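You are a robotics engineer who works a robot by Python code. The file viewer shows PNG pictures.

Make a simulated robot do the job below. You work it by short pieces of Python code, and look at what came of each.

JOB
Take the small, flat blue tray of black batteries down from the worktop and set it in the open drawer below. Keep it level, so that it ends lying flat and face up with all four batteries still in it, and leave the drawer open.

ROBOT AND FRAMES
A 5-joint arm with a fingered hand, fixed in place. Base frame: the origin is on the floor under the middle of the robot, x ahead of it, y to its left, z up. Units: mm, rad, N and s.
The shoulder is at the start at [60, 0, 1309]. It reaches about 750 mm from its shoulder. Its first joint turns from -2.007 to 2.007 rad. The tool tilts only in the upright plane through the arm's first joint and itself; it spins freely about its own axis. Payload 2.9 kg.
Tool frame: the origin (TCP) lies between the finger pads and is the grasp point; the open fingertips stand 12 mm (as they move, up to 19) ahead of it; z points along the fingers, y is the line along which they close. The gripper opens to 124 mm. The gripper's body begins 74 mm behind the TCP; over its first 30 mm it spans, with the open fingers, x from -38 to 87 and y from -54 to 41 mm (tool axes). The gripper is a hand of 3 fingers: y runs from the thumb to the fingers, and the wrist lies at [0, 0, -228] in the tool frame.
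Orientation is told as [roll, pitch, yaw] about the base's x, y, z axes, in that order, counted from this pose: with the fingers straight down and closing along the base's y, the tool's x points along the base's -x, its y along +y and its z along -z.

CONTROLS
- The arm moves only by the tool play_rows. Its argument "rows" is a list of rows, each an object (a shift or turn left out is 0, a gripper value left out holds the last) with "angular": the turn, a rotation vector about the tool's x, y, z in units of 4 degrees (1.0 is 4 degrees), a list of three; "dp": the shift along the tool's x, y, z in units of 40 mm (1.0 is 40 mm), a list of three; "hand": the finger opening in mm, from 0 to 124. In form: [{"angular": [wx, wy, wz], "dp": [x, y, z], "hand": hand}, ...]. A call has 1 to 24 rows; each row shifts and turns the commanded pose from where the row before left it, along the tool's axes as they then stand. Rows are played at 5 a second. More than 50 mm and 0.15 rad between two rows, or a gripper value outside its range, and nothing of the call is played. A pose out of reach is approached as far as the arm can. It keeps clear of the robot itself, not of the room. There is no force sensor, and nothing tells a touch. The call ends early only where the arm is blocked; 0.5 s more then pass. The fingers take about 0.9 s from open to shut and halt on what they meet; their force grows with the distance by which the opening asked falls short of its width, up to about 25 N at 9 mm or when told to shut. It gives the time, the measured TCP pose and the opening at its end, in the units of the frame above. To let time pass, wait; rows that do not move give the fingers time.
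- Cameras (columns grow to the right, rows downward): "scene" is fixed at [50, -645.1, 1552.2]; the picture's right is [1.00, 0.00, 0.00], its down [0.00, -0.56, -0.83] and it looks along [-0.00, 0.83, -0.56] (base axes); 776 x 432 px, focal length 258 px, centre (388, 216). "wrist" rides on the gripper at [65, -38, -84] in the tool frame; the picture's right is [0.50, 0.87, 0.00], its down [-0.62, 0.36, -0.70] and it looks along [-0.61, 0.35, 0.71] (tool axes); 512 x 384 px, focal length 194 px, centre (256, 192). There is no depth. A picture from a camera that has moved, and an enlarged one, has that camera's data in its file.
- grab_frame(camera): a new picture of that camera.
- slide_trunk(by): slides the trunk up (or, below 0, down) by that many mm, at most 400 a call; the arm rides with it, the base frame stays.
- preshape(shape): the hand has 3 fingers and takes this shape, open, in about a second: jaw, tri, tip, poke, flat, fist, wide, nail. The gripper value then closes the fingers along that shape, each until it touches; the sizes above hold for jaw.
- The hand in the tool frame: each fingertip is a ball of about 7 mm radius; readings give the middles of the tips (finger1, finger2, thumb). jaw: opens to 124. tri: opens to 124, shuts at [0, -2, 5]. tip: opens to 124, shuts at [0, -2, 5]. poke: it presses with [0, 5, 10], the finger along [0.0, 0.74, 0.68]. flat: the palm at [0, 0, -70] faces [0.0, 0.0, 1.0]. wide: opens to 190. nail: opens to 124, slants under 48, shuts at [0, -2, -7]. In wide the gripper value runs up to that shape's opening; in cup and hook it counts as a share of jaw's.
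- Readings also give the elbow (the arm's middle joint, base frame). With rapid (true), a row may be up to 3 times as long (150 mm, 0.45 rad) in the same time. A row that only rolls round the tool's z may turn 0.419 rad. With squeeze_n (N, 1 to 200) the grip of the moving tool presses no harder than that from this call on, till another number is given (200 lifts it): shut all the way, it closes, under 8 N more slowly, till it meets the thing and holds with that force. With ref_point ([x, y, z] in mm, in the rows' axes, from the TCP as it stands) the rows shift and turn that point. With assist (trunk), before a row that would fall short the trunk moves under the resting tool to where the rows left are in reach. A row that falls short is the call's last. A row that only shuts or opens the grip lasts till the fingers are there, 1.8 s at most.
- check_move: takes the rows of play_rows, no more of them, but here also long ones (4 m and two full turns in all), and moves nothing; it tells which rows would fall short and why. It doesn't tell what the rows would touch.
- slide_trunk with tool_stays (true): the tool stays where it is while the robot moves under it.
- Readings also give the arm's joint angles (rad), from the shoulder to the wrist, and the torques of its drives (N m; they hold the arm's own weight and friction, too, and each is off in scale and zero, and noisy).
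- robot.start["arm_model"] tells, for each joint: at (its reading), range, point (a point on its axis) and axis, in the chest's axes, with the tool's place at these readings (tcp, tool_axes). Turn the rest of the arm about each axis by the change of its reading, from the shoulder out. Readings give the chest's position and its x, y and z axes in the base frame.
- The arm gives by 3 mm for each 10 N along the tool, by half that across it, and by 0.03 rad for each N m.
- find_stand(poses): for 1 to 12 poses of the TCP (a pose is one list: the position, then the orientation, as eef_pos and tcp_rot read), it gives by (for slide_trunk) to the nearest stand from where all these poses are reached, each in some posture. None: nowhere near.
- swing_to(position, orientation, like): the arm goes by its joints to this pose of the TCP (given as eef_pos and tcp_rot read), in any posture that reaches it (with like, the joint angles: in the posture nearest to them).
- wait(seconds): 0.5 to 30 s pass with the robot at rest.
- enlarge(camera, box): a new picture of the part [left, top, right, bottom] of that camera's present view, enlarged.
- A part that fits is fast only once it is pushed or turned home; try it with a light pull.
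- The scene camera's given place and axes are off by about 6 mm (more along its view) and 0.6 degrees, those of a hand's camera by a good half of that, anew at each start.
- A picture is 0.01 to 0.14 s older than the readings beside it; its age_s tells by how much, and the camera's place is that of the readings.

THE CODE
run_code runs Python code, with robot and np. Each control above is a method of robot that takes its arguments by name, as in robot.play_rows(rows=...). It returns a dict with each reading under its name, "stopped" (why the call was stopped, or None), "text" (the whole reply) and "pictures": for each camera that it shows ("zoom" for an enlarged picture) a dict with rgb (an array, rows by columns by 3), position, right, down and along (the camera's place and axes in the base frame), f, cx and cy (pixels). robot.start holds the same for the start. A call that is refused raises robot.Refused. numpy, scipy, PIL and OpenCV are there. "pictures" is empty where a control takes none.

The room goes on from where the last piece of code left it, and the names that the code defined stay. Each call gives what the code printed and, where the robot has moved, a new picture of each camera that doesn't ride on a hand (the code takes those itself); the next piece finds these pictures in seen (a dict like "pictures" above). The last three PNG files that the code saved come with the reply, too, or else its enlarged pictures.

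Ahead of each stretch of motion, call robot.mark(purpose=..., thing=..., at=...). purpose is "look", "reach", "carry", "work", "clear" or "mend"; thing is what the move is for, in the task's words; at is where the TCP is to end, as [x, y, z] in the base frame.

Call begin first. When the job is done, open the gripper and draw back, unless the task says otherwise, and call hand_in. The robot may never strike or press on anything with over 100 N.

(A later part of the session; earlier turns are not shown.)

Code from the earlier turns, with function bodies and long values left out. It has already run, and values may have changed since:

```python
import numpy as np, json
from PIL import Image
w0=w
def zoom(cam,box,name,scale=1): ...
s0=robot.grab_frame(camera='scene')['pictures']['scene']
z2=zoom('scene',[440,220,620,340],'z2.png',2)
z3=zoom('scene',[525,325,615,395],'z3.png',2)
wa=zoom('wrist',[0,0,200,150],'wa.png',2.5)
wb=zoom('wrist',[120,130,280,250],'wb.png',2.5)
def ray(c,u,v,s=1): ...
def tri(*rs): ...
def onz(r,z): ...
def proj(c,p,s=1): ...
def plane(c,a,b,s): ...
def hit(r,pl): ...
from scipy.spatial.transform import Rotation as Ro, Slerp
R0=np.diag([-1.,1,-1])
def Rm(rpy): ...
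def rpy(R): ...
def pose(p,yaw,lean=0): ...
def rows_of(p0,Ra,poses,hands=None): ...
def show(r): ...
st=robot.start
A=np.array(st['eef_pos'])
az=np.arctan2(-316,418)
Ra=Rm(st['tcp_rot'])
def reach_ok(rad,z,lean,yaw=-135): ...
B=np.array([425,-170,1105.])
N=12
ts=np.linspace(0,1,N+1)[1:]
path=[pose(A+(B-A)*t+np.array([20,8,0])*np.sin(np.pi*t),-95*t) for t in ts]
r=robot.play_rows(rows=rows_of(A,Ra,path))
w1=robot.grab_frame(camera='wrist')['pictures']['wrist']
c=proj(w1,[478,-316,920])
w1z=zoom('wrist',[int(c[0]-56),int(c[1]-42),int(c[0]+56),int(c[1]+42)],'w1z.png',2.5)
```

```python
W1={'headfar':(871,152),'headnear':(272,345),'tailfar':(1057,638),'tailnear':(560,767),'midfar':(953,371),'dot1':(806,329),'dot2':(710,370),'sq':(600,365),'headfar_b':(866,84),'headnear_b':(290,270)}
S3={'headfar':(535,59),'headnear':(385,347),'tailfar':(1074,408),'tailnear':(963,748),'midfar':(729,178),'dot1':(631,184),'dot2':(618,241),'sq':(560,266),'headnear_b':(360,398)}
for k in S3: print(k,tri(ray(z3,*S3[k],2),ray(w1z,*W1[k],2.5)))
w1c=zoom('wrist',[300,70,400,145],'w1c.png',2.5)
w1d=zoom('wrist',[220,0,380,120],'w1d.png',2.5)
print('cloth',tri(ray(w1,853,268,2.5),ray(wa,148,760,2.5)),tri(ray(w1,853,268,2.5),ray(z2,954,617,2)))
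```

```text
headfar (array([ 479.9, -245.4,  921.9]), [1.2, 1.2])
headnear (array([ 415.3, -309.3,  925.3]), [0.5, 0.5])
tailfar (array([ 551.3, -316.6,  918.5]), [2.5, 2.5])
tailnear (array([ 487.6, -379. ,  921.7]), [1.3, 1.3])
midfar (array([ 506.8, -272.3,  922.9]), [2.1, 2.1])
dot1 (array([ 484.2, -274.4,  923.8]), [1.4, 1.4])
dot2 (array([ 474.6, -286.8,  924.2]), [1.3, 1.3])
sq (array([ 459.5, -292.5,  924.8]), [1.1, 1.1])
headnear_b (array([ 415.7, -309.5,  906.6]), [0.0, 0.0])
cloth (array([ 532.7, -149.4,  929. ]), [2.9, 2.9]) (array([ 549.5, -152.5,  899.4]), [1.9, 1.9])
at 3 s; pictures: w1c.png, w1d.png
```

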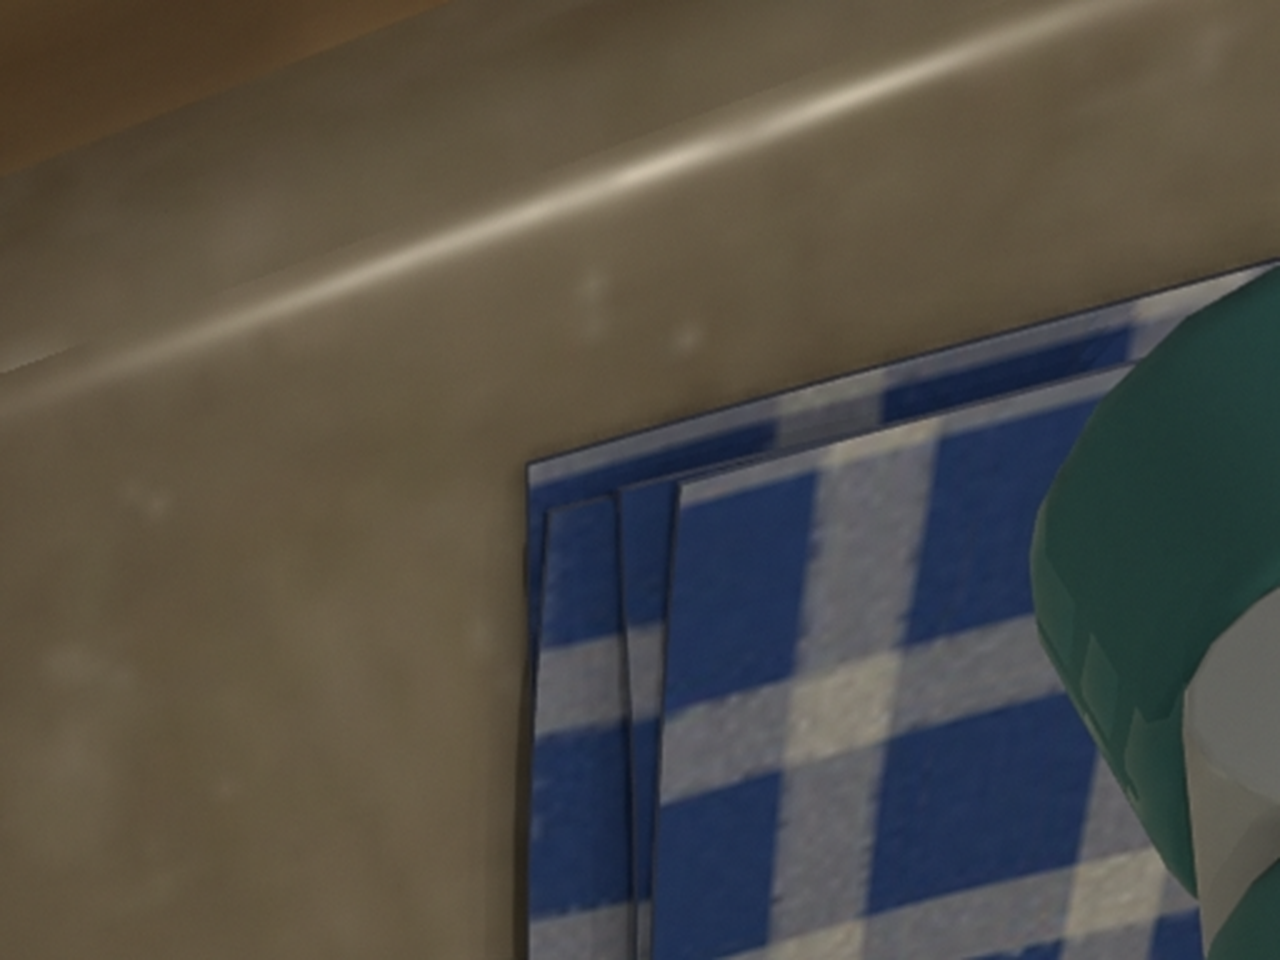

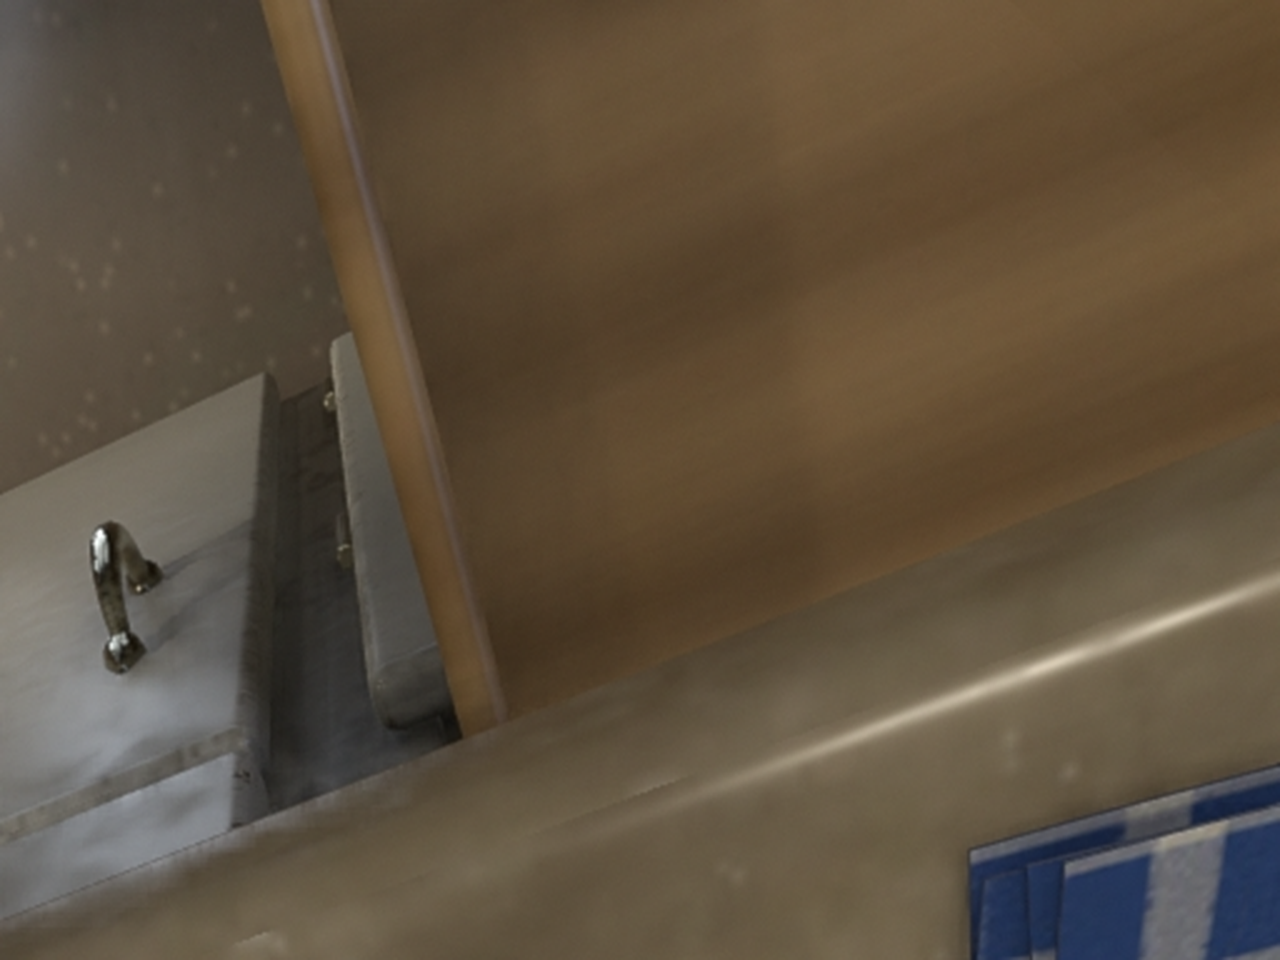

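```python
import cv2
from scipy import ndimage as ndi
def trace(img,p,q,half=4,n=40):
    g=ndi.gaussian_filter(img.astype(float),(0.7,0.7,0))
    p=np.array(p,float);q=np.array(q,float);d=(q-p)/np.linalg.norm(q-p);nn=np.array([-d[1],d[0]])
    ss=np.arange(-half,half+.01,0.1);out=[]
    for t in np.linspace(0,1,n):
        c=p+(q-p)*t; pts=c[None]+ss[:,None]*nn[None]
        v=np.stack([ndi.map_coordinates(g[...,k],[pts[:,1]-.5,pts[:,0]-.5],order=3,mode='nearest') for k in range(3)],1)
        gr=np.linalg.norm(np.gradient(v,axis=0),axis=1); out.append(ss[gr.argmax()])
    return np.array(out)
print(trace(w1['rgb'],(135,147),(510,4)).round(1))
print(trace(s0['rgb'],(472,430),(606,194)).round(1))
print(trace(s0['rgb'],(2,402),(272,265)).round(1))
print(trace(w0['rgb'],(2,46),(240,298)).round(1))
# predicted fingertips
def toolR(r): return Rm(r['tcp_rot'])
for t in r['fingertips']:
    P=np.array(r['eef_pos'])+toolR(r)@np.array(t); print(proj(w1,P,2.5))
print({k:v for k,v in w1.items() if k!='rgb'})
r1=r
print(toolR(r).T@(w1['position']-np.array(r['eef_pos'])), toolR(r).T@w1['along'], toolR(st).T@(w0['position']-np.array(st['eef_pos'])), toolR(st).T@w0['along'])
```

```text
[ 1.2  1.2  1.2 -1.2  0.8  0.9  0.7  0.6  0.3  0.3  0.7  2.5 -1.7  0.
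  0.2  0.  -0.3  0.1  1.8  4.   1.7 -1.8 -0.4 -0.7 -0.8 -2.8 -2.7 -3.
 -2.3 -1.8 -1.5 -1.2 -1.7  0.1 -1.4 -1.6 -1.6 -1.9 -1.9 -1.9]
[ 2.9  4.   4.   0.9  1.   1.2  1.2 -1.  -0.8 -0.7 -0.5 -0.5 -0.3 -0.3
 -0.1 -4.  -4.  -1.7 -4.  -3.8 -4.  -3.7 -3.4 -3.2 -2.9 -2.6 -2.2 -2.
  2.2 -1.3  2.2  2.1  2.2  2.1  2.1  2.1  0.4  0.5  0.7  0.5]
[ 1.3  1.3  1.3  1.2  1.1  1.2  1.1  1.2  1.1  0.9  0.9  0.9  1.   0.9
  0.7  0.7  0.8  0.7  0.8  0.6  0.6  0.6  0.5  0.6  0.5  0.4  0.4  0.4
  0.4  0.3  0.2  0.2  0.2  0.1  0.3 -0.1  0.1 -0.1  0.   0. ]
[ 0.5  0.2  0.1  0.3 -0.1 -0.2 -0.3 -0.2 -0.4 -0.6 -0.6 -0.6 -0.7 -1.3
 -3.5 -1.8 -1.8  2.5  4.   0.   0.1 -1.4 -1.4 -1.5 -1.8 -1.8 -1.8 -1.7
 -1.7 -1.6  1.9  4.   3.6  3.8  4.   4.   4.   3.5  2.7  2.2]
[954.69534791 305.60912235]
[639.0286529  600.88408546]
[321.60981189 308.86818096]
{'position': array([ 394.2, -105.5, 1187.1]), 'right': array([ 0.9078,  0.4194, -0.0026]), 'down': array([ 0.3011, -0.6475,  0.7001]), 'along': array([ 0.2918, -0.6364, -0.714 ]), 'f': 193.8, 'cx': 256.0, 'cy': 192.0, 'age_s': 0.098}
[ 64.86666121 -37.77669843 -82.61214994] [-0.60717866  0.35211444  0.71224834] [ 63.41586826 -37.2682526  -84.08908966] [-0.6073866   0.35032672  0.71300852]
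at 3 s; pictures: none, as the robot has not moved
```

```python
def cur(r): return np.array(r['eef_pos'],float),Rm(r['tcp_rot'])
cmdp,cmdR=path[-1]
A1=np.array(r['eef_pos']);B=np.array([476,-310,1085.])
N=6
ts=np.array([.17,.38,.59,.78,.92,1])
path=[pose(A1+(B-A1)*t,-95-40*t,1.5*t) for t in ts]
rows=rows_of(*cur(r),path)
print(robot.check_move(rows=rows)['text'])
r=robot.play_rows(rows=rows); show(r); r2=r
w2=robot.grab_frame(camera='wrist')['pictures']['wrist']
Image.fromarray(w2['rgb']).resize((1280,960),Image.LANCZOS).save('w2.png')
c=proj(w2,[483,-312,920]); print(c)
w2z=zoom('wrist',[int(c[0]-80),int(c[1]-60),int(c[0]+80),int(c[1]+60)],'w2z.png',2.5)
```

```text
every row is in reach
fingertips at the last pose, as now bent (base frame): [[542.0, -291.0, 1081.0], [459.0, -374.0, 1081.0], [427.0, -260.0, 1078.0]]
stopped None
time 5.0
eef_pos [475.6, -307.9, 1082.7]
tcp_rot [0.029, 0.001, -2.354]
finger_gap 123.8
fingertips [[59.4, 33.9, 5.2], [-59.0, 33.6, 4.7], [-0.4, -68.9, 4.8]]
joint angles [0.637, 1.25, 0.0, 0.719, 0.0, 1.141, 0.148]
joint torques [-0.17, -13.79, -0.09, -2.67, 0.01, -0.1, -0.03]
chest position [1.4, 0.4, 1309.1]
[258.21613299  91.86265753]
at 5 s; pictures: scene, w2.png, w2z.png
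```

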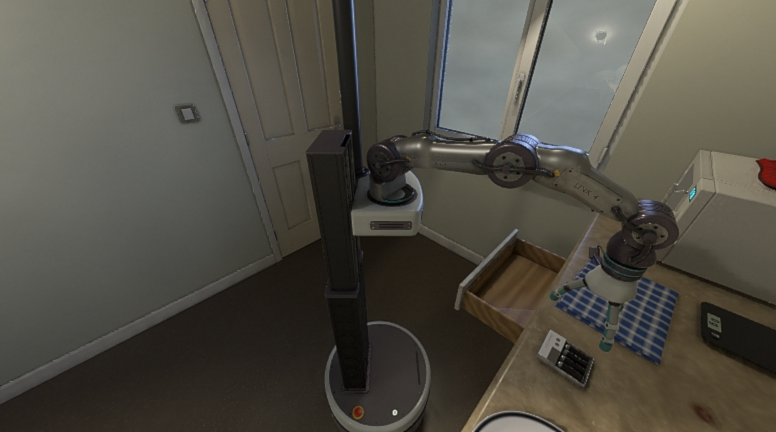

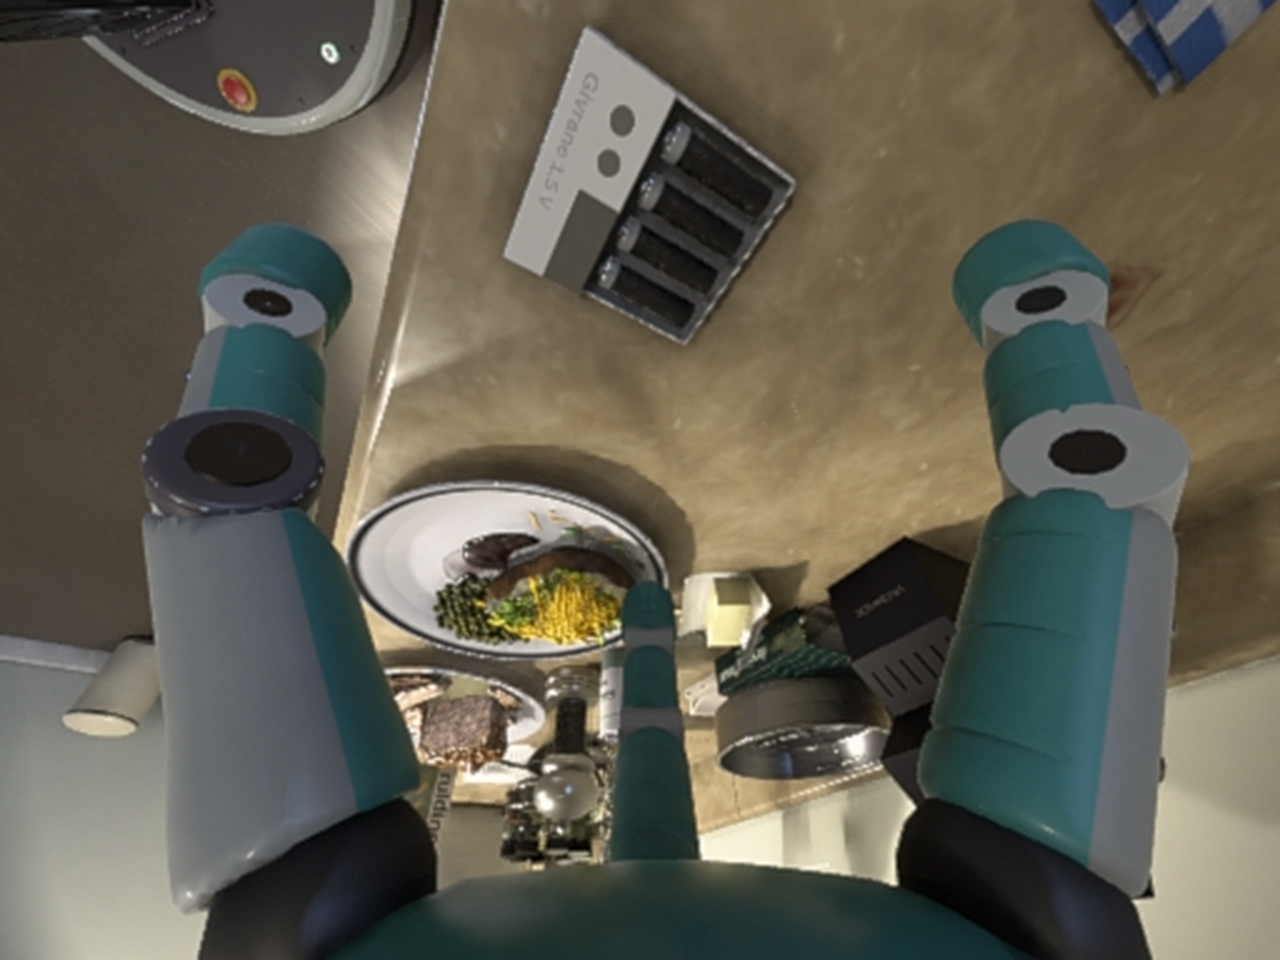

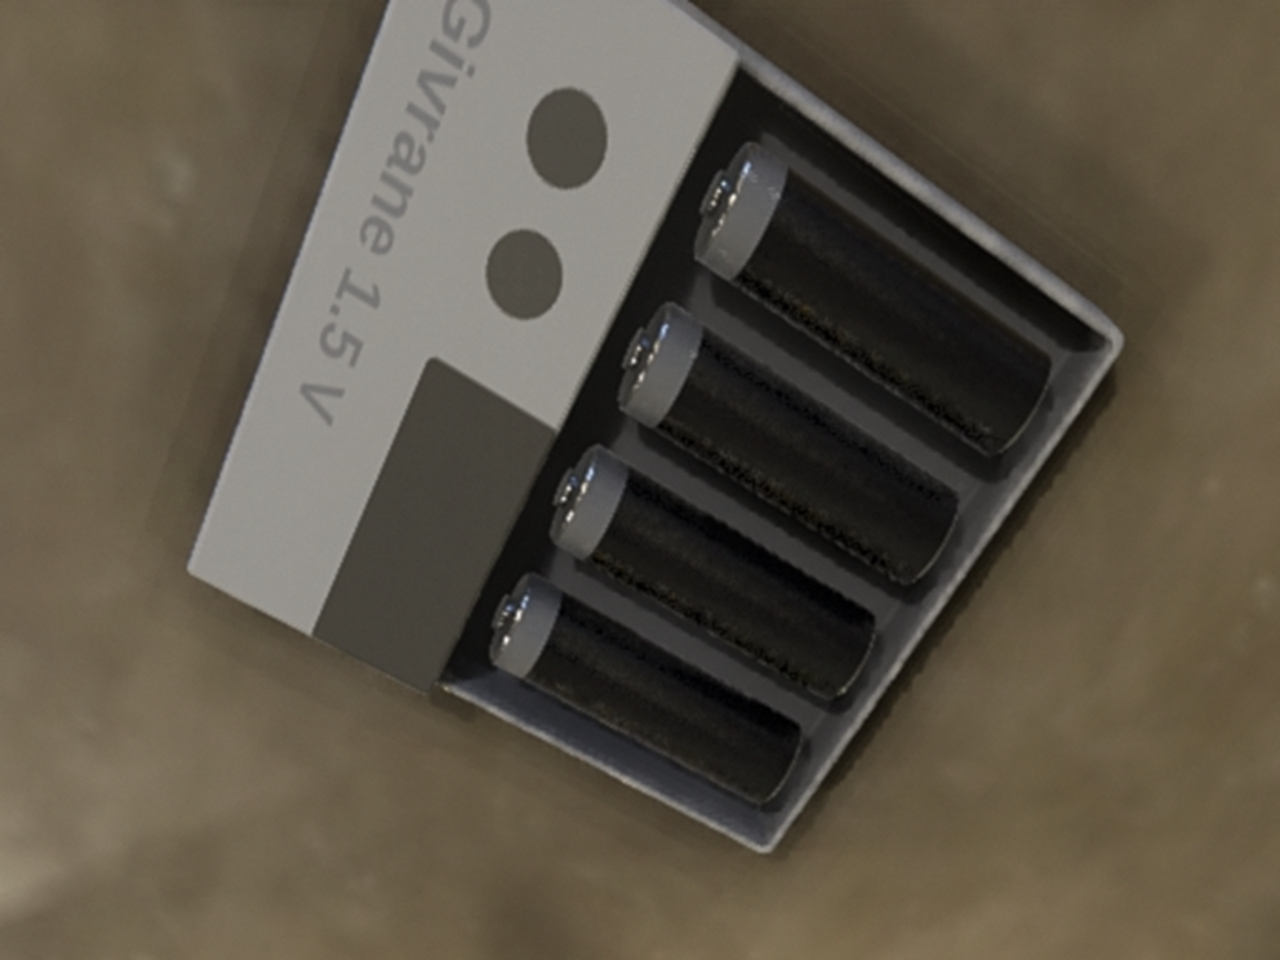

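```python
w2y=zoom('wrist',[180,0,380,150],'w2y.png',2.5)
w2x=zoom('wrist',[392,0,512,90],'w2x.png',2.5)
W2={'headnear':(187,571),'tailfar':(1125,340),'tailnear':(768,854),'midfar':(741,55),'dot1':(567,138),'dot2':(524,274),'sq':(433,356)}
for k in W2: print(k,tri(ray(w2z,*W2[k],2.5),ray(w1z,*W1[k],2.5)),tri(ray(w2z,*W2[k],2.5),ray(z3,*S3[k],2)))
z4=zoom('scene',[630,330,730,430],'z4.png',2)
```

```text
headnear (array([ 416.2, -302.8,  932.1]), [1.7, 1.7]) (array([ 415.5, -306. ,  921.8]), [1.9, 1.9])
tailfar (array([ 549.8, -309.9,  927.7]), [1.4, 1.4]) (array([ 554.2, -313.8,  911.8]), [0.6, 0.6])
tailnear (array([ 488.2, -373.5,  926.4]), [1.6, 1.6]) (array([ 489.1, -377.3,  917.5]), [0.1, 0.1])
midfar (array([ 505.7, -265.9,  933.3]), [1.4, 1.4]) (array([ 508.4, -268. ,  916.1]), [0.9, 0.9])
dot1 (array([ 483.6, -268.3,  932.9]), [1.6, 1.6]) (array([ 485.2, -270.4,  918.5]), [1.4, 1.4])
dot2 (array([ 474.3, -280.4,  932.9]), [1.6, 1.6]) (array([ 475.4, -283.1,  919.2]), [1.4, 1.4])
sq (array([ 459.8, -286.2,  932.6]), [1.7, 1.7]) (array([ 460.3, -288.8,  920. ]), [1.4, 1.4])
at 5 s; pictures: w2y.png, w2x.png, z4.png
```

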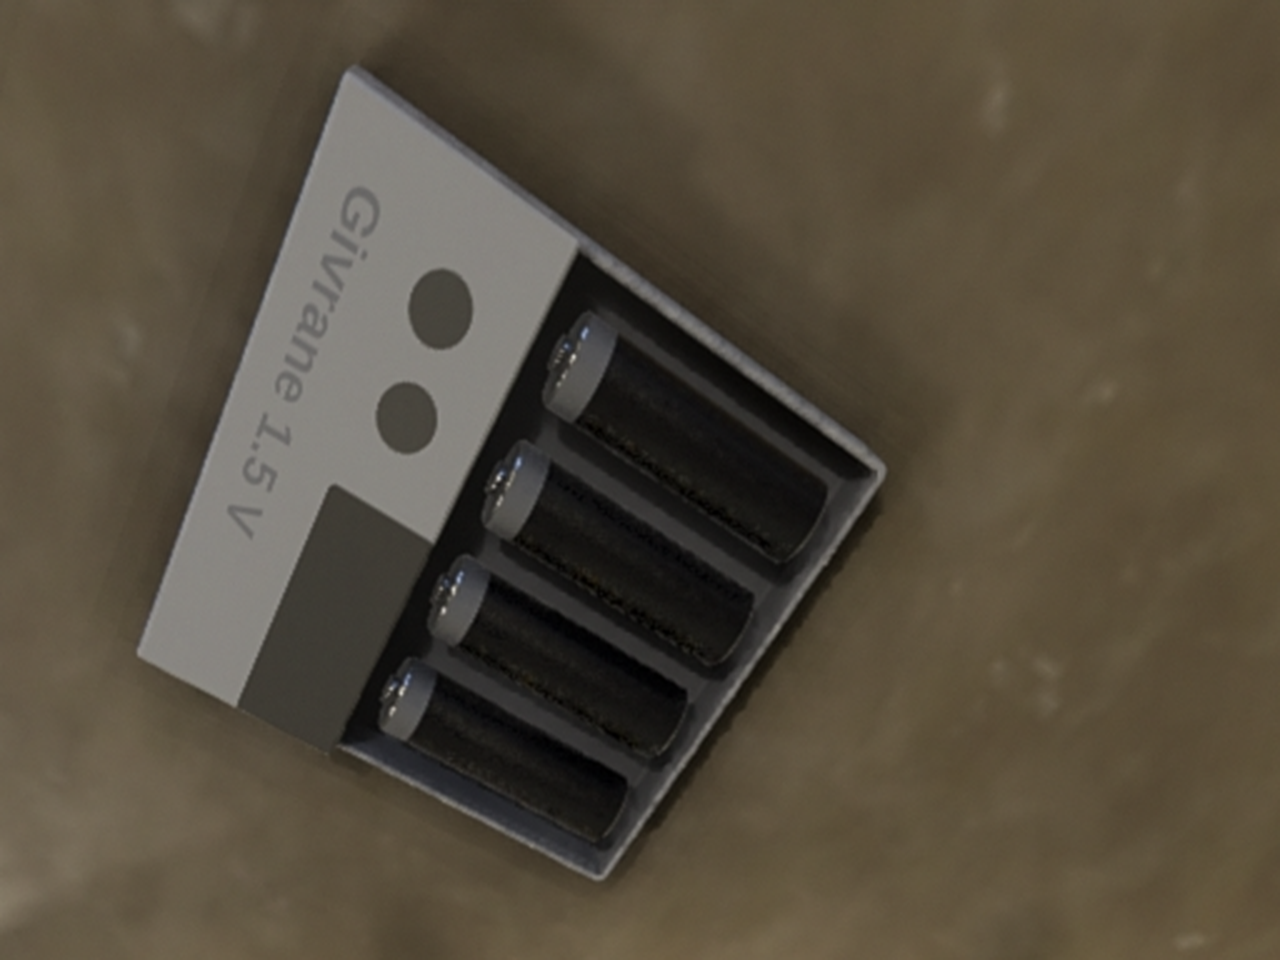

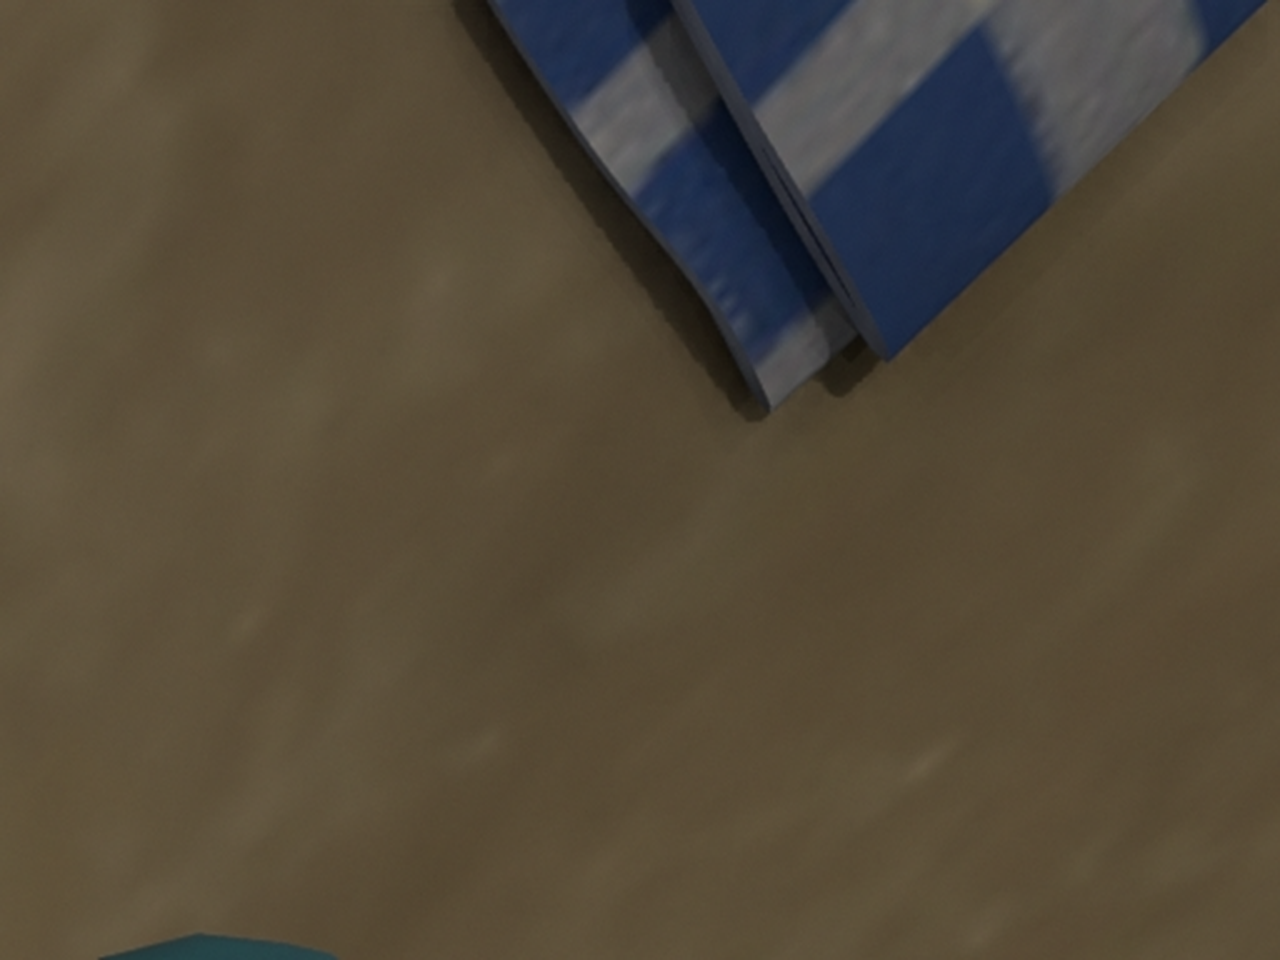

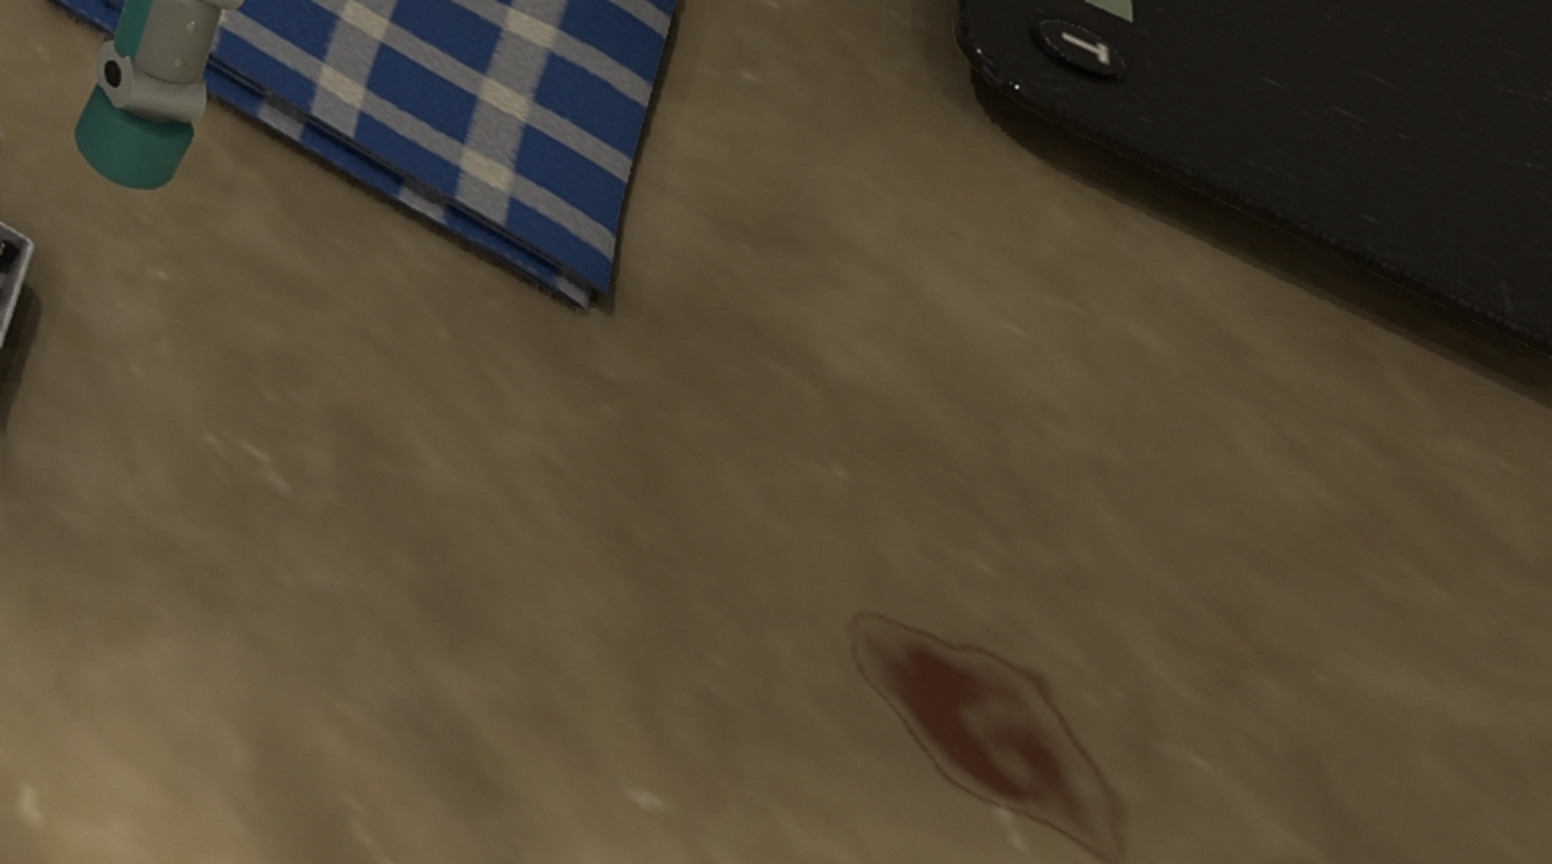

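```python
from scipy.optimize import least_squares
obs=[] # (name, view, cam, u, v, scale, sigma_px(base px))
def add(name,view,cam,uv,s,sig=0.3): obs.append((name,view,cam,uv,s,sig))
for k,v in S3.items(): add(k,'s',z3,v,2)
for k,v in W1.items(): add(k,'w1',w1z,v,2.5)
for k,v in W2.items(): add(k,'w2',w2z,v,2.5)
add('headfar','w2',w2y,(347,69),2.5); add('headfar_b','w2',w2y,(358,64),2.5,0.8)
add('cloth1','s',z2,(954,617),2); add('cloth1','w0',wa,(148,760),2.5); add('cloth1','w1',w1c,(527,463),2.5)
add('cloth1t','w0',wa,(175,818),2.5); add('cloth1t','w1',w1c,(680,483),2.5)
add('cloth2','s',z4,(588,310),2); add('cloth2','w2',w2x,(770,410),2.5); add('cloth2','w1',w1,(858,526),2.5,0.8)
add('cloth2t','s',z4,(609,293),2); add('cloth2t','w2',w2x,(888,360),2.5); add('cloth2t','w1',w1,(866,532),2.5,0.8)
add('spot','s',z3,(1015,238),2,0.5); add('spot','w2',w2y,(995,100),2.5,1.0)
add('spot2','s',z3,(333,205),2,0.5); add('spot2','w2',w2y,(127,345),2.5,0.7)
add('ffo','s',z2,(672,66),2,0.6); add('ffo','w0',wb,(996,645),2.5,0.6)
add('ffi','s',z2,(693,74),2,0.6); add('ffi','w0',wb,(955,654),2.5,0.6)
views={'w0':w0,'w1':w1,'w2':w2}
def basis(c): return np.stack([c['right'],c['down'],c['along']],1)
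def corr(c,view,x,vs):
    Bm=basis(c); U,_,Vt=np.linalg.svd(Bm); Bm=U@Vt; p=np.array(c['position'],float)
    if view=='s': e=x[0:6]
    else:
        e=x[6:12].copy()
        if view in vs: i=vs.index(view); e=e+x[12+6*i:18+6*i]
    B2=Bm@Ro.from_rotvec(e[3:]*1e-3).as_matrix()
    d=dict(c); d.update(position=p+Bm@e[:3],right=B2[:,0],down=B2[:,1],along=B2[:,2]); return d
def solve(extra=None,verbose=True):
    vs=list(views); names=sorted({o[0] for o in obs}); n0=12+6*len(vs)
    P0=[tri(*[ray(o[2],*o[3],o[4]) for o in obs if o[0]==n])[0] for n in names]
    def res(x):
        P=dict(zip(names,x[n0:].reshape(-1,3))); out=[]
        for n,v,c,uv,s,sig in obs:
            fb=258 if v=='s' else 193.8
            out+=list((proj(corr(c,v,x,vs),P[n])-np.array(uv)/s)*fb/c['f']/sig)
        out+=list(x[0:6]/np.array([4,4,8,7,7,7]))+list(x[6:12]/np.array([2.5,2.5,4,4,4,4]))
        for i in range(len(vs)): out+=list(x[12+6*i:18+6*i]/np.array([.7,.7,.7,2,2,2]))
        top=[P[k][2] for k in ('headfar','headnear','midfar','dot1','dot2','sq')]
        out+=list((np.array(top)-np.mean(top))/0.3)
        out+=[(P['tailfar'][2]-P['tailnear'][2])/.3,(P['spot'][2]-P['spot2'][2])/.3,(P['headnear_b'][2]-P['spot'][2])/1,(P['headfar_b'][2]-P['spot'][2])/1,(P['cloth1'][2]-P['spot'][2]-1.5)/1.5,(P['cloth2'][2]-P['spot'][2]-1.5)/1.5]
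        if extra: out+=extra(x,P,vs)
        return np.array(out)
    s=least_squares(res,np.r_[np.zeros(n0),np.ravel(P0)],loss='soft_l1')
    x=s.x;P=dict(zip(names,x[n0:].reshape(-1,3)))
    C=np.linalg.inv(s.jac.T@s.jac); sd=np.sqrt(np.diag(C))
    if verbose:
        print('cost',s.cost,'n',len(s.fun)-len(x)); print(x[:n0].reshape(-1,6).round(1))
        for i,n in enumerate(names): print(n,P[n].round(1),sd[n0+3*i:n0+3*i+3].round(1))
        print([(o[0],o[1],s.fun[2*i:2*i+2].round(1).tolist()) for i,o in enumerate(obs) if abs(s.fun[2*i:2*i+2]).max()>1.8])
    return x,P,vs
X,P,vs=solve()
def traypose(P):
    c=(P['headfar']+P['headnear']+P['tailfar']+P['tailnear'])/4
    L=(P['tailfar']+P['tailnear']-P['headfar']-P['headnear'])[:2]/2; Wd=(P['headfar']+P['tailfar']-P['headnear']-P['tailnear'])[:2]/2
    print('centre',c.round(1),'L',np.linalg.norm(L).round(1),np.degrees(np.arctan2(L[1],L[0])).round(1),'W',np.linalg.norm(Wd).round(1),np.degrees(np.arctan2(Wd[1],Wd[0])).round(1)); return c
traypose(P)
```

```text
cost 8.20755963687003 n 52
[[ 2.4  0.3 -3.8  9.1 -0.1 -0.3]
 [-0.5  1.5  7.6  0.8  1.8  3.6]
 [ 0.1  0.   0.1 -0.1  0.6 -0.1]
 [-0.1 -0.2  0.4  0.2 -0.9  0.7]
 [-0.   0.3 -0.4  0.1  0.6  0.1]]
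cloth1 [ 544.  -155.   912.7] [2.2 1.5 4.9]
cloth1t [ 557.4 -149.2  916.7] [2.5 1.6 5.1]
cloth2 [ 700.6 -326.8  912.7] [3.4 2.2 5.1]
cloth2t [ 706.6 -324.1  916.5] [3.5 2.3 5.1]
dot1 [ 483.8 -273.1  930.8] [1.8 1.5 4.6]
dot2 [ 474.6 -285.1  930.8] [1.7 1.5 4.6]
ffi [635.2 285.6 864.5] [6.7 5.3 8.2]
ffo [628.  298.4 860.6] [6.8 5.6 8.4]
headfar [ 479.1 -244.5  930.7] [1.7 1.4 4.6]
headfar_b [ 479.7 -245.   912.1] [1.8 1.5 4.8]
headnear [ 417.3 -306.8  930.7] [1.5 1.6 4.6]
headnear_b [ 417.4 -307.2  912.1] [1.6 1.6 4.8]
midfar [ 505.7 -271.   930.7] [1.9 1.5 4.6]
spot [ 570.4 -273.4  911.9] [2.4 1.8 4.8]
spot2 [ 431.8 -266.8  911.9] [1.7 1.5 4.8]
sq [ 460.2 -290.6  930.8] [1.7 1.5 4.6]
tailfar [ 549.6 -314.9  925.3] [2.2 1.8 4.8]
tailnear [ 488.3 -376.6  925.3] [1.9 2.1 4.8]
[]
centre [ 483.6 -310.7  928. ] L 99.6 -44.7 W 87.4 45.2
at 5 s; pictures: none, as the robot has not moved
```

```python
from PIL import ImageDraw
def overlay(c,view,r,name,s):
    im=Image.fromarray(c['rgb']).resize((int(c['rgb'].shape[1]*s),int(c['rgb'].shape[0]*s)),Image.LANCZOS); d=ImageDraw.Draw(im)
    p,R=cur(r)
    for cc,col in ((c,'red'),(corr(c,view,X,vs),'yellow')):
        for t in r['fingertips']:
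            Pt=p+R@np.array(t); v=Pt-cc['position']; v/=np.linalg.norm(v); e1=np.cross(v,[0,0,1]);e1/=np.linalg.norm(e1);e2=np.cross(v,e1)
            pts=[tuple(proj(cc,Pt+7*(np.cos(a)*e1+np.sin(a)*e2),s)) for a in np.linspace(0,2*np.pi,40)]
            d.line(pts,fill=col,width=1)
    im.save(name)
z5=robot.enlarge(camera='scene',box=[530,255,690,360])['pictures']['zoom']; overlay(z5,'s',r,'z5.png',2)
overlay(w2,'w2',r,'w2o.png',3)
wf=robot.enlarge(camera='wrist',box=[210,220,310,310])['pictures']['zoom']; overlay(wf,'w2',r,'wf.png',2)
c=corr(w2z,'w2',X,vs)
for a,b in (((705,190),(1035,410)),((497,612),(790,770))):
    print(np.linalg.norm(onz(ray(c,*a,2.5),922)-onz(ray(c,*b,2.5),922)))
```

```text
53.8242510398426
53.318852200699126
at 5 s; pictures: z5.png, w2o.png, wf.png
```

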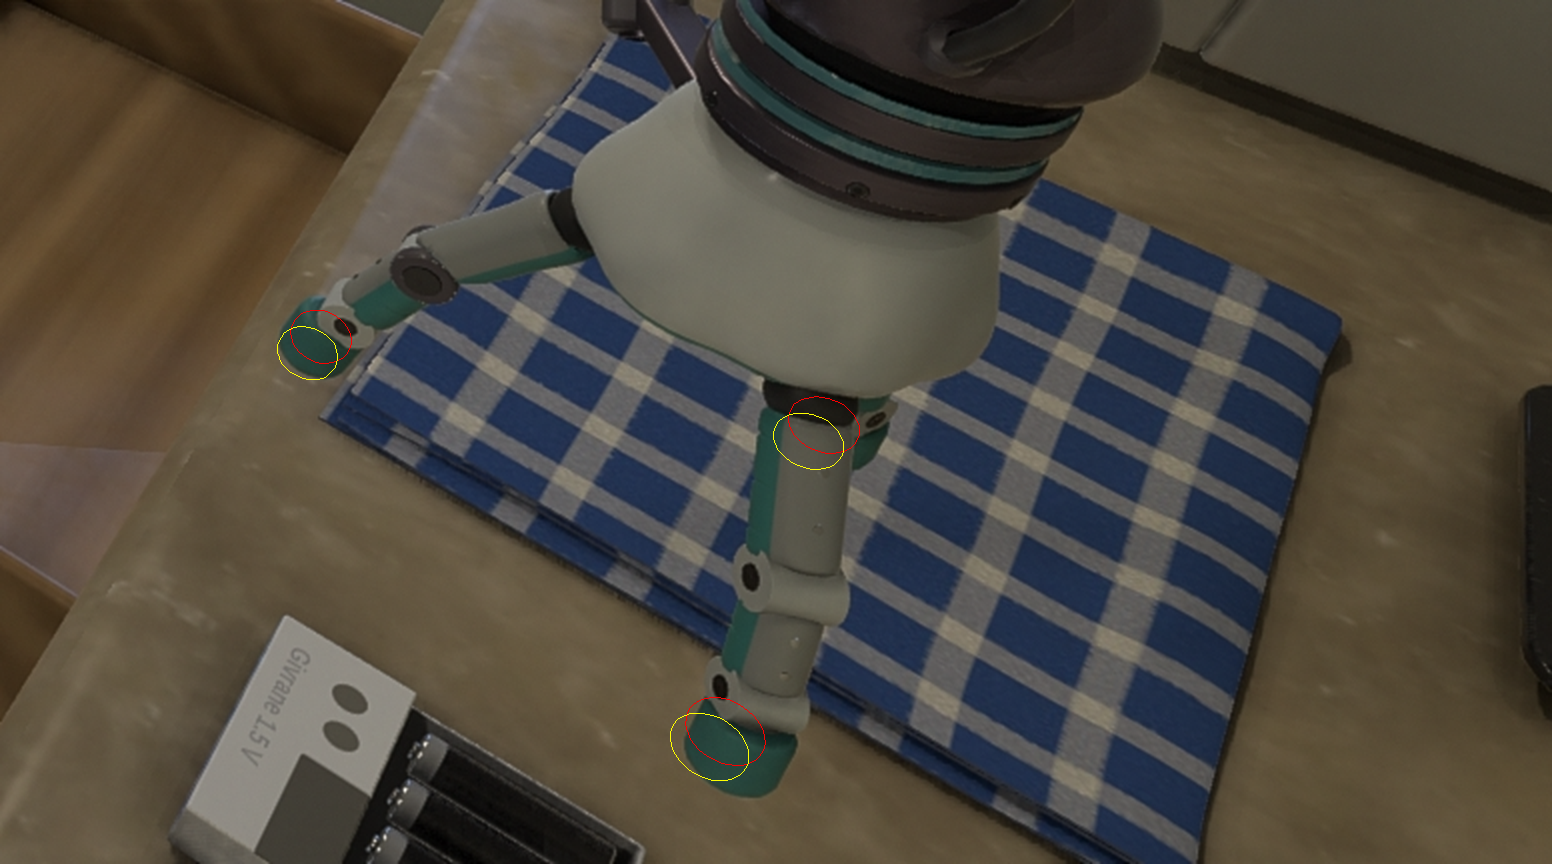

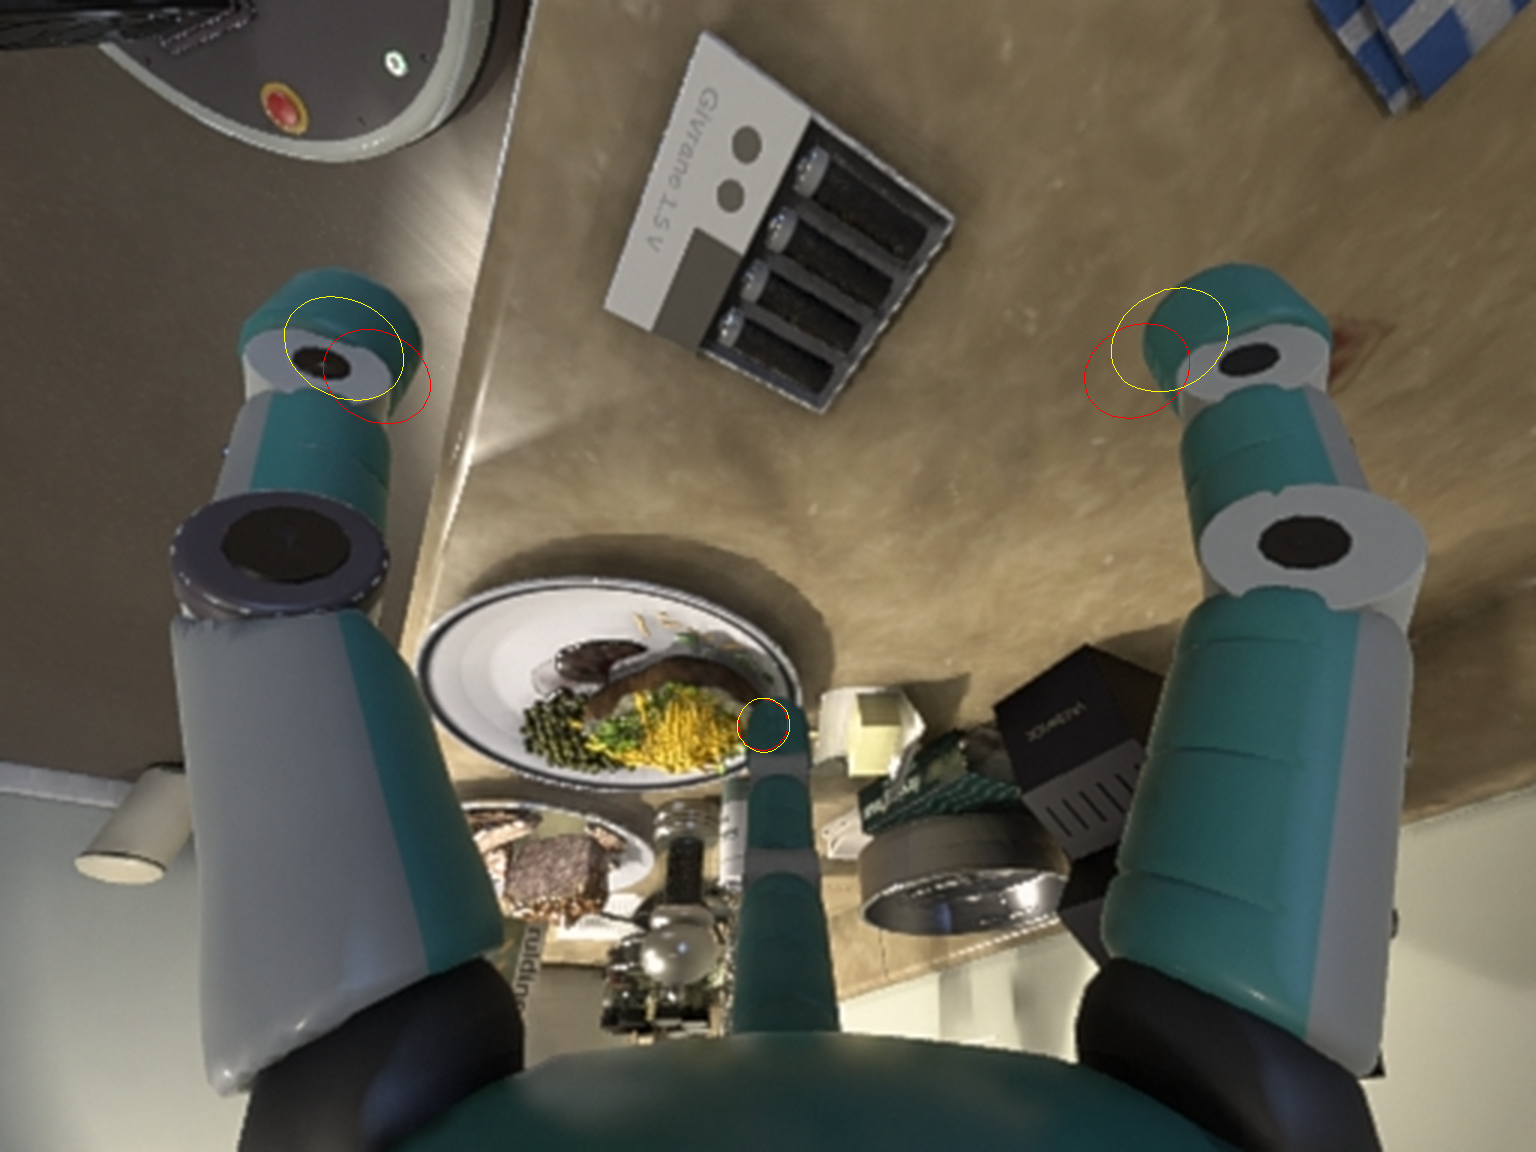

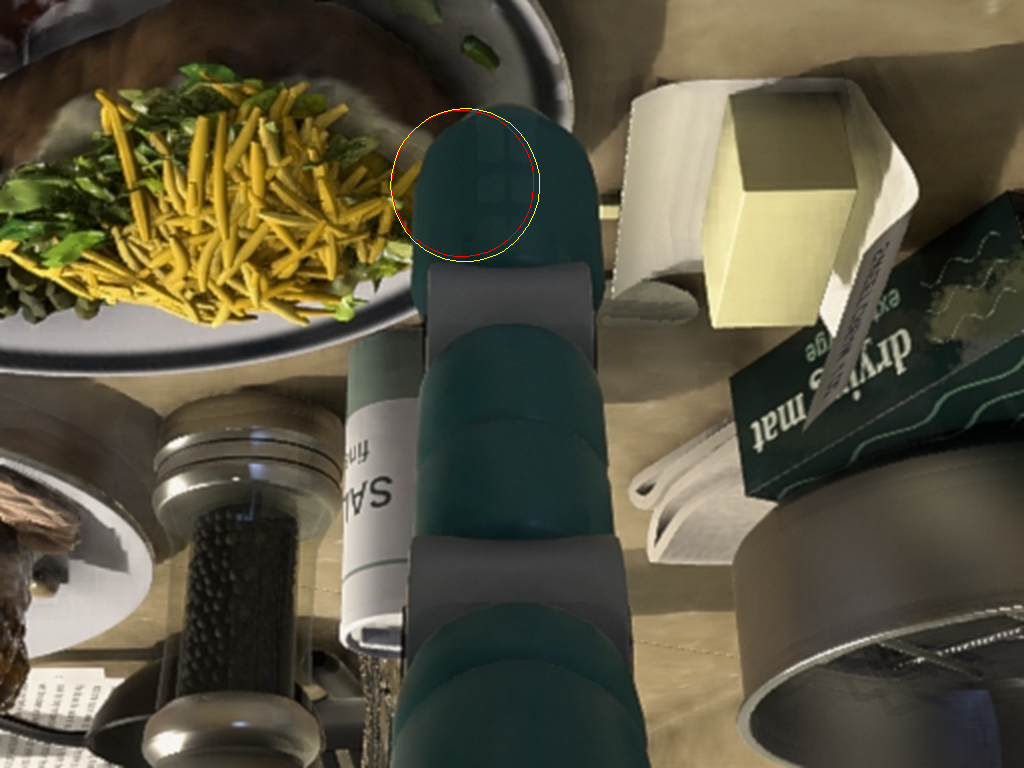

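```python
p2,R2=cur(r2)
T=[np.array(t) for t in ([59.5,34.3,5],[-59.5,34.3,5],[0,-68.8,5])]
def extra(x,P,vs):
    out=[]
    xm=x.copy(); xm[12:12+6*len(vs)]=0
    c=corr(w2,'w2',xm,vs); cf=corr(wf,'w2',xm,vs); cs=corr(z5,'s',x,vs)
    a=proj(c,p2+R2@T[0],3);b=proj(c,p2+R2@T[2],3)
    out+=[((a[0]+b[0])/2-783)/6,((a[0]-b[0])-844)/25,((a[1]+b[1])/2-335)/15,(a[1]-b[1]+6)/6]
    out+=list((proj(cf,p2+R2@T[1],2)-[508,180])/[8,12])
    out+=list((proj(cs,p2+R2@T[1],2)-[735,755])/10)+list((proj(cs,p2+R2@T[2],2)-[320,348])/10)
    return out
X,P,vs=solve(extra); tc=traypose(P); print(np.round(extra(X,P,vs),1))
```

```text
cost 11.016473411858998 n 62
[[ 1.   0.9  1.2  9.5  2.6  0.5]
 [-3.6  2.2  8.1  2.4  1.1  7. ]
 [ 0.1 -0.2 -0.   0.6  0.1  0.6]
 [ 0.2 -0.5  0.2  0.7 -0.   0.8]
 [-0.1  0.5 -0.1 -0.4  0.5 -0.3]]
cloth1 [ 541.1 -155.9  914.7] [1.3 1.1 2.1]
cloth1t [ 554.5 -150.2  918.6] [1.6 1.3 2.4]
cloth2 [ 695.9 -326.8  914.8] [2.1 1.5 2.2]
cloth2t [ 701.9 -324.2  918.7] [2.1 1.6 2.2]
dot1 [ 480.8 -273.   932.6] [0.9 1.  1.8]
dot2 [ 471.6 -284.8  932.5] [0.9 1.  1.8]
ffi [631.6 279.6 868.3] [6.  4.2 6.1]
ffo [624.4 292.2 864.5] [6.2 4.4 6.4]
headfar [ 476.2 -244.6  932.5] [0.8 1.  1.8]
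headfar_b [ 476.9 -245.   914. ] [1.  1.1 2. ]
headnear [ 414.7 -306.2  932.4] [0.9 1.  1.8]
headnear_b [ 414.8 -306.5  913.9] [0.9 1.1 1.9]
midfar [ 502.5 -270.9  932.5] [0.9 1.  1.8]
spot [ 566.8 -273.5  913.8] [1.4 1.3 2. ]
spot2 [ 429.3 -266.5  913.8] [1.1 1.1 2. ]
sq [ 457.4 -290.3  932.5] [0.9 1.  1.8]
tailfar [ 546.  -314.7  927. ] [1.1 1.2 1.9]
tailnear [ 485.  -375.7  927.1] [1.  1.3 1.9]
[]
centre [ 480.5 -310.3  929.7] L 98.9 -44.9 W 86.7 45.0
[-0.3 -0.6  0.4 -0.3 -0.3  0.6 -0.8  0.1 -0.3  0.7]
at 5 s; pictures: none, as the robot has not moved
```

```python
robot.mark(purpose='reach',thing='tray of batteries',at=[480,-310,932])
r=robot.slide_trunk(by=-115); show(r); r3=r
w3=robot.grab_frame(camera='wrist')['pictures']['wrist']
Image.fromarray(w3['rgb']).resize((1280,960),Image.LANCZOS).save('w3.png')
w3z=zoom('wrist',[120,60,400,270],'w3z.png',2.5)
z6=zoom('scene',[520,310,640,410],'z6.png',2)
c=corr(w3z,'w3',X,vs)
for k in ('headfar','headnear','tailfar','tailnear','midfar','dot1','dot2','sq'): print(k,proj(c,P[k],2.5).round(0))
```

```text
stopped None
time 6.9
eef_pos [477.5, -308.1, 970.3]
tcp_rot [0.029, 0.001, -2.354]
finger_gap 123.8
fingertips [[59.4, 33.9, 5.2], [-59.0, 33.6, 4.7], [-0.4, -68.9, 4.8]]
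joint angles [0.637, 1.244, 0.0, 0.73, 0.0, 1.136, 0.148]
joint torques [0.06, -12.91, 0.02, -3.28, -0.01, 0.06, -0.04]
chest position [1.8, -0.3, 1193.8]
headfar [ 458. -182.]
headnear [247. 460.]
tailfar [1105.  268.]
tailnear [754. 632.]
midfar [765.  33.]
dot1 [587. 110.]
dot2 [546. 228.]
sq [460. 296.]
at 7 s; pictures: scene, w3.png, w3z.png, z6.png
```

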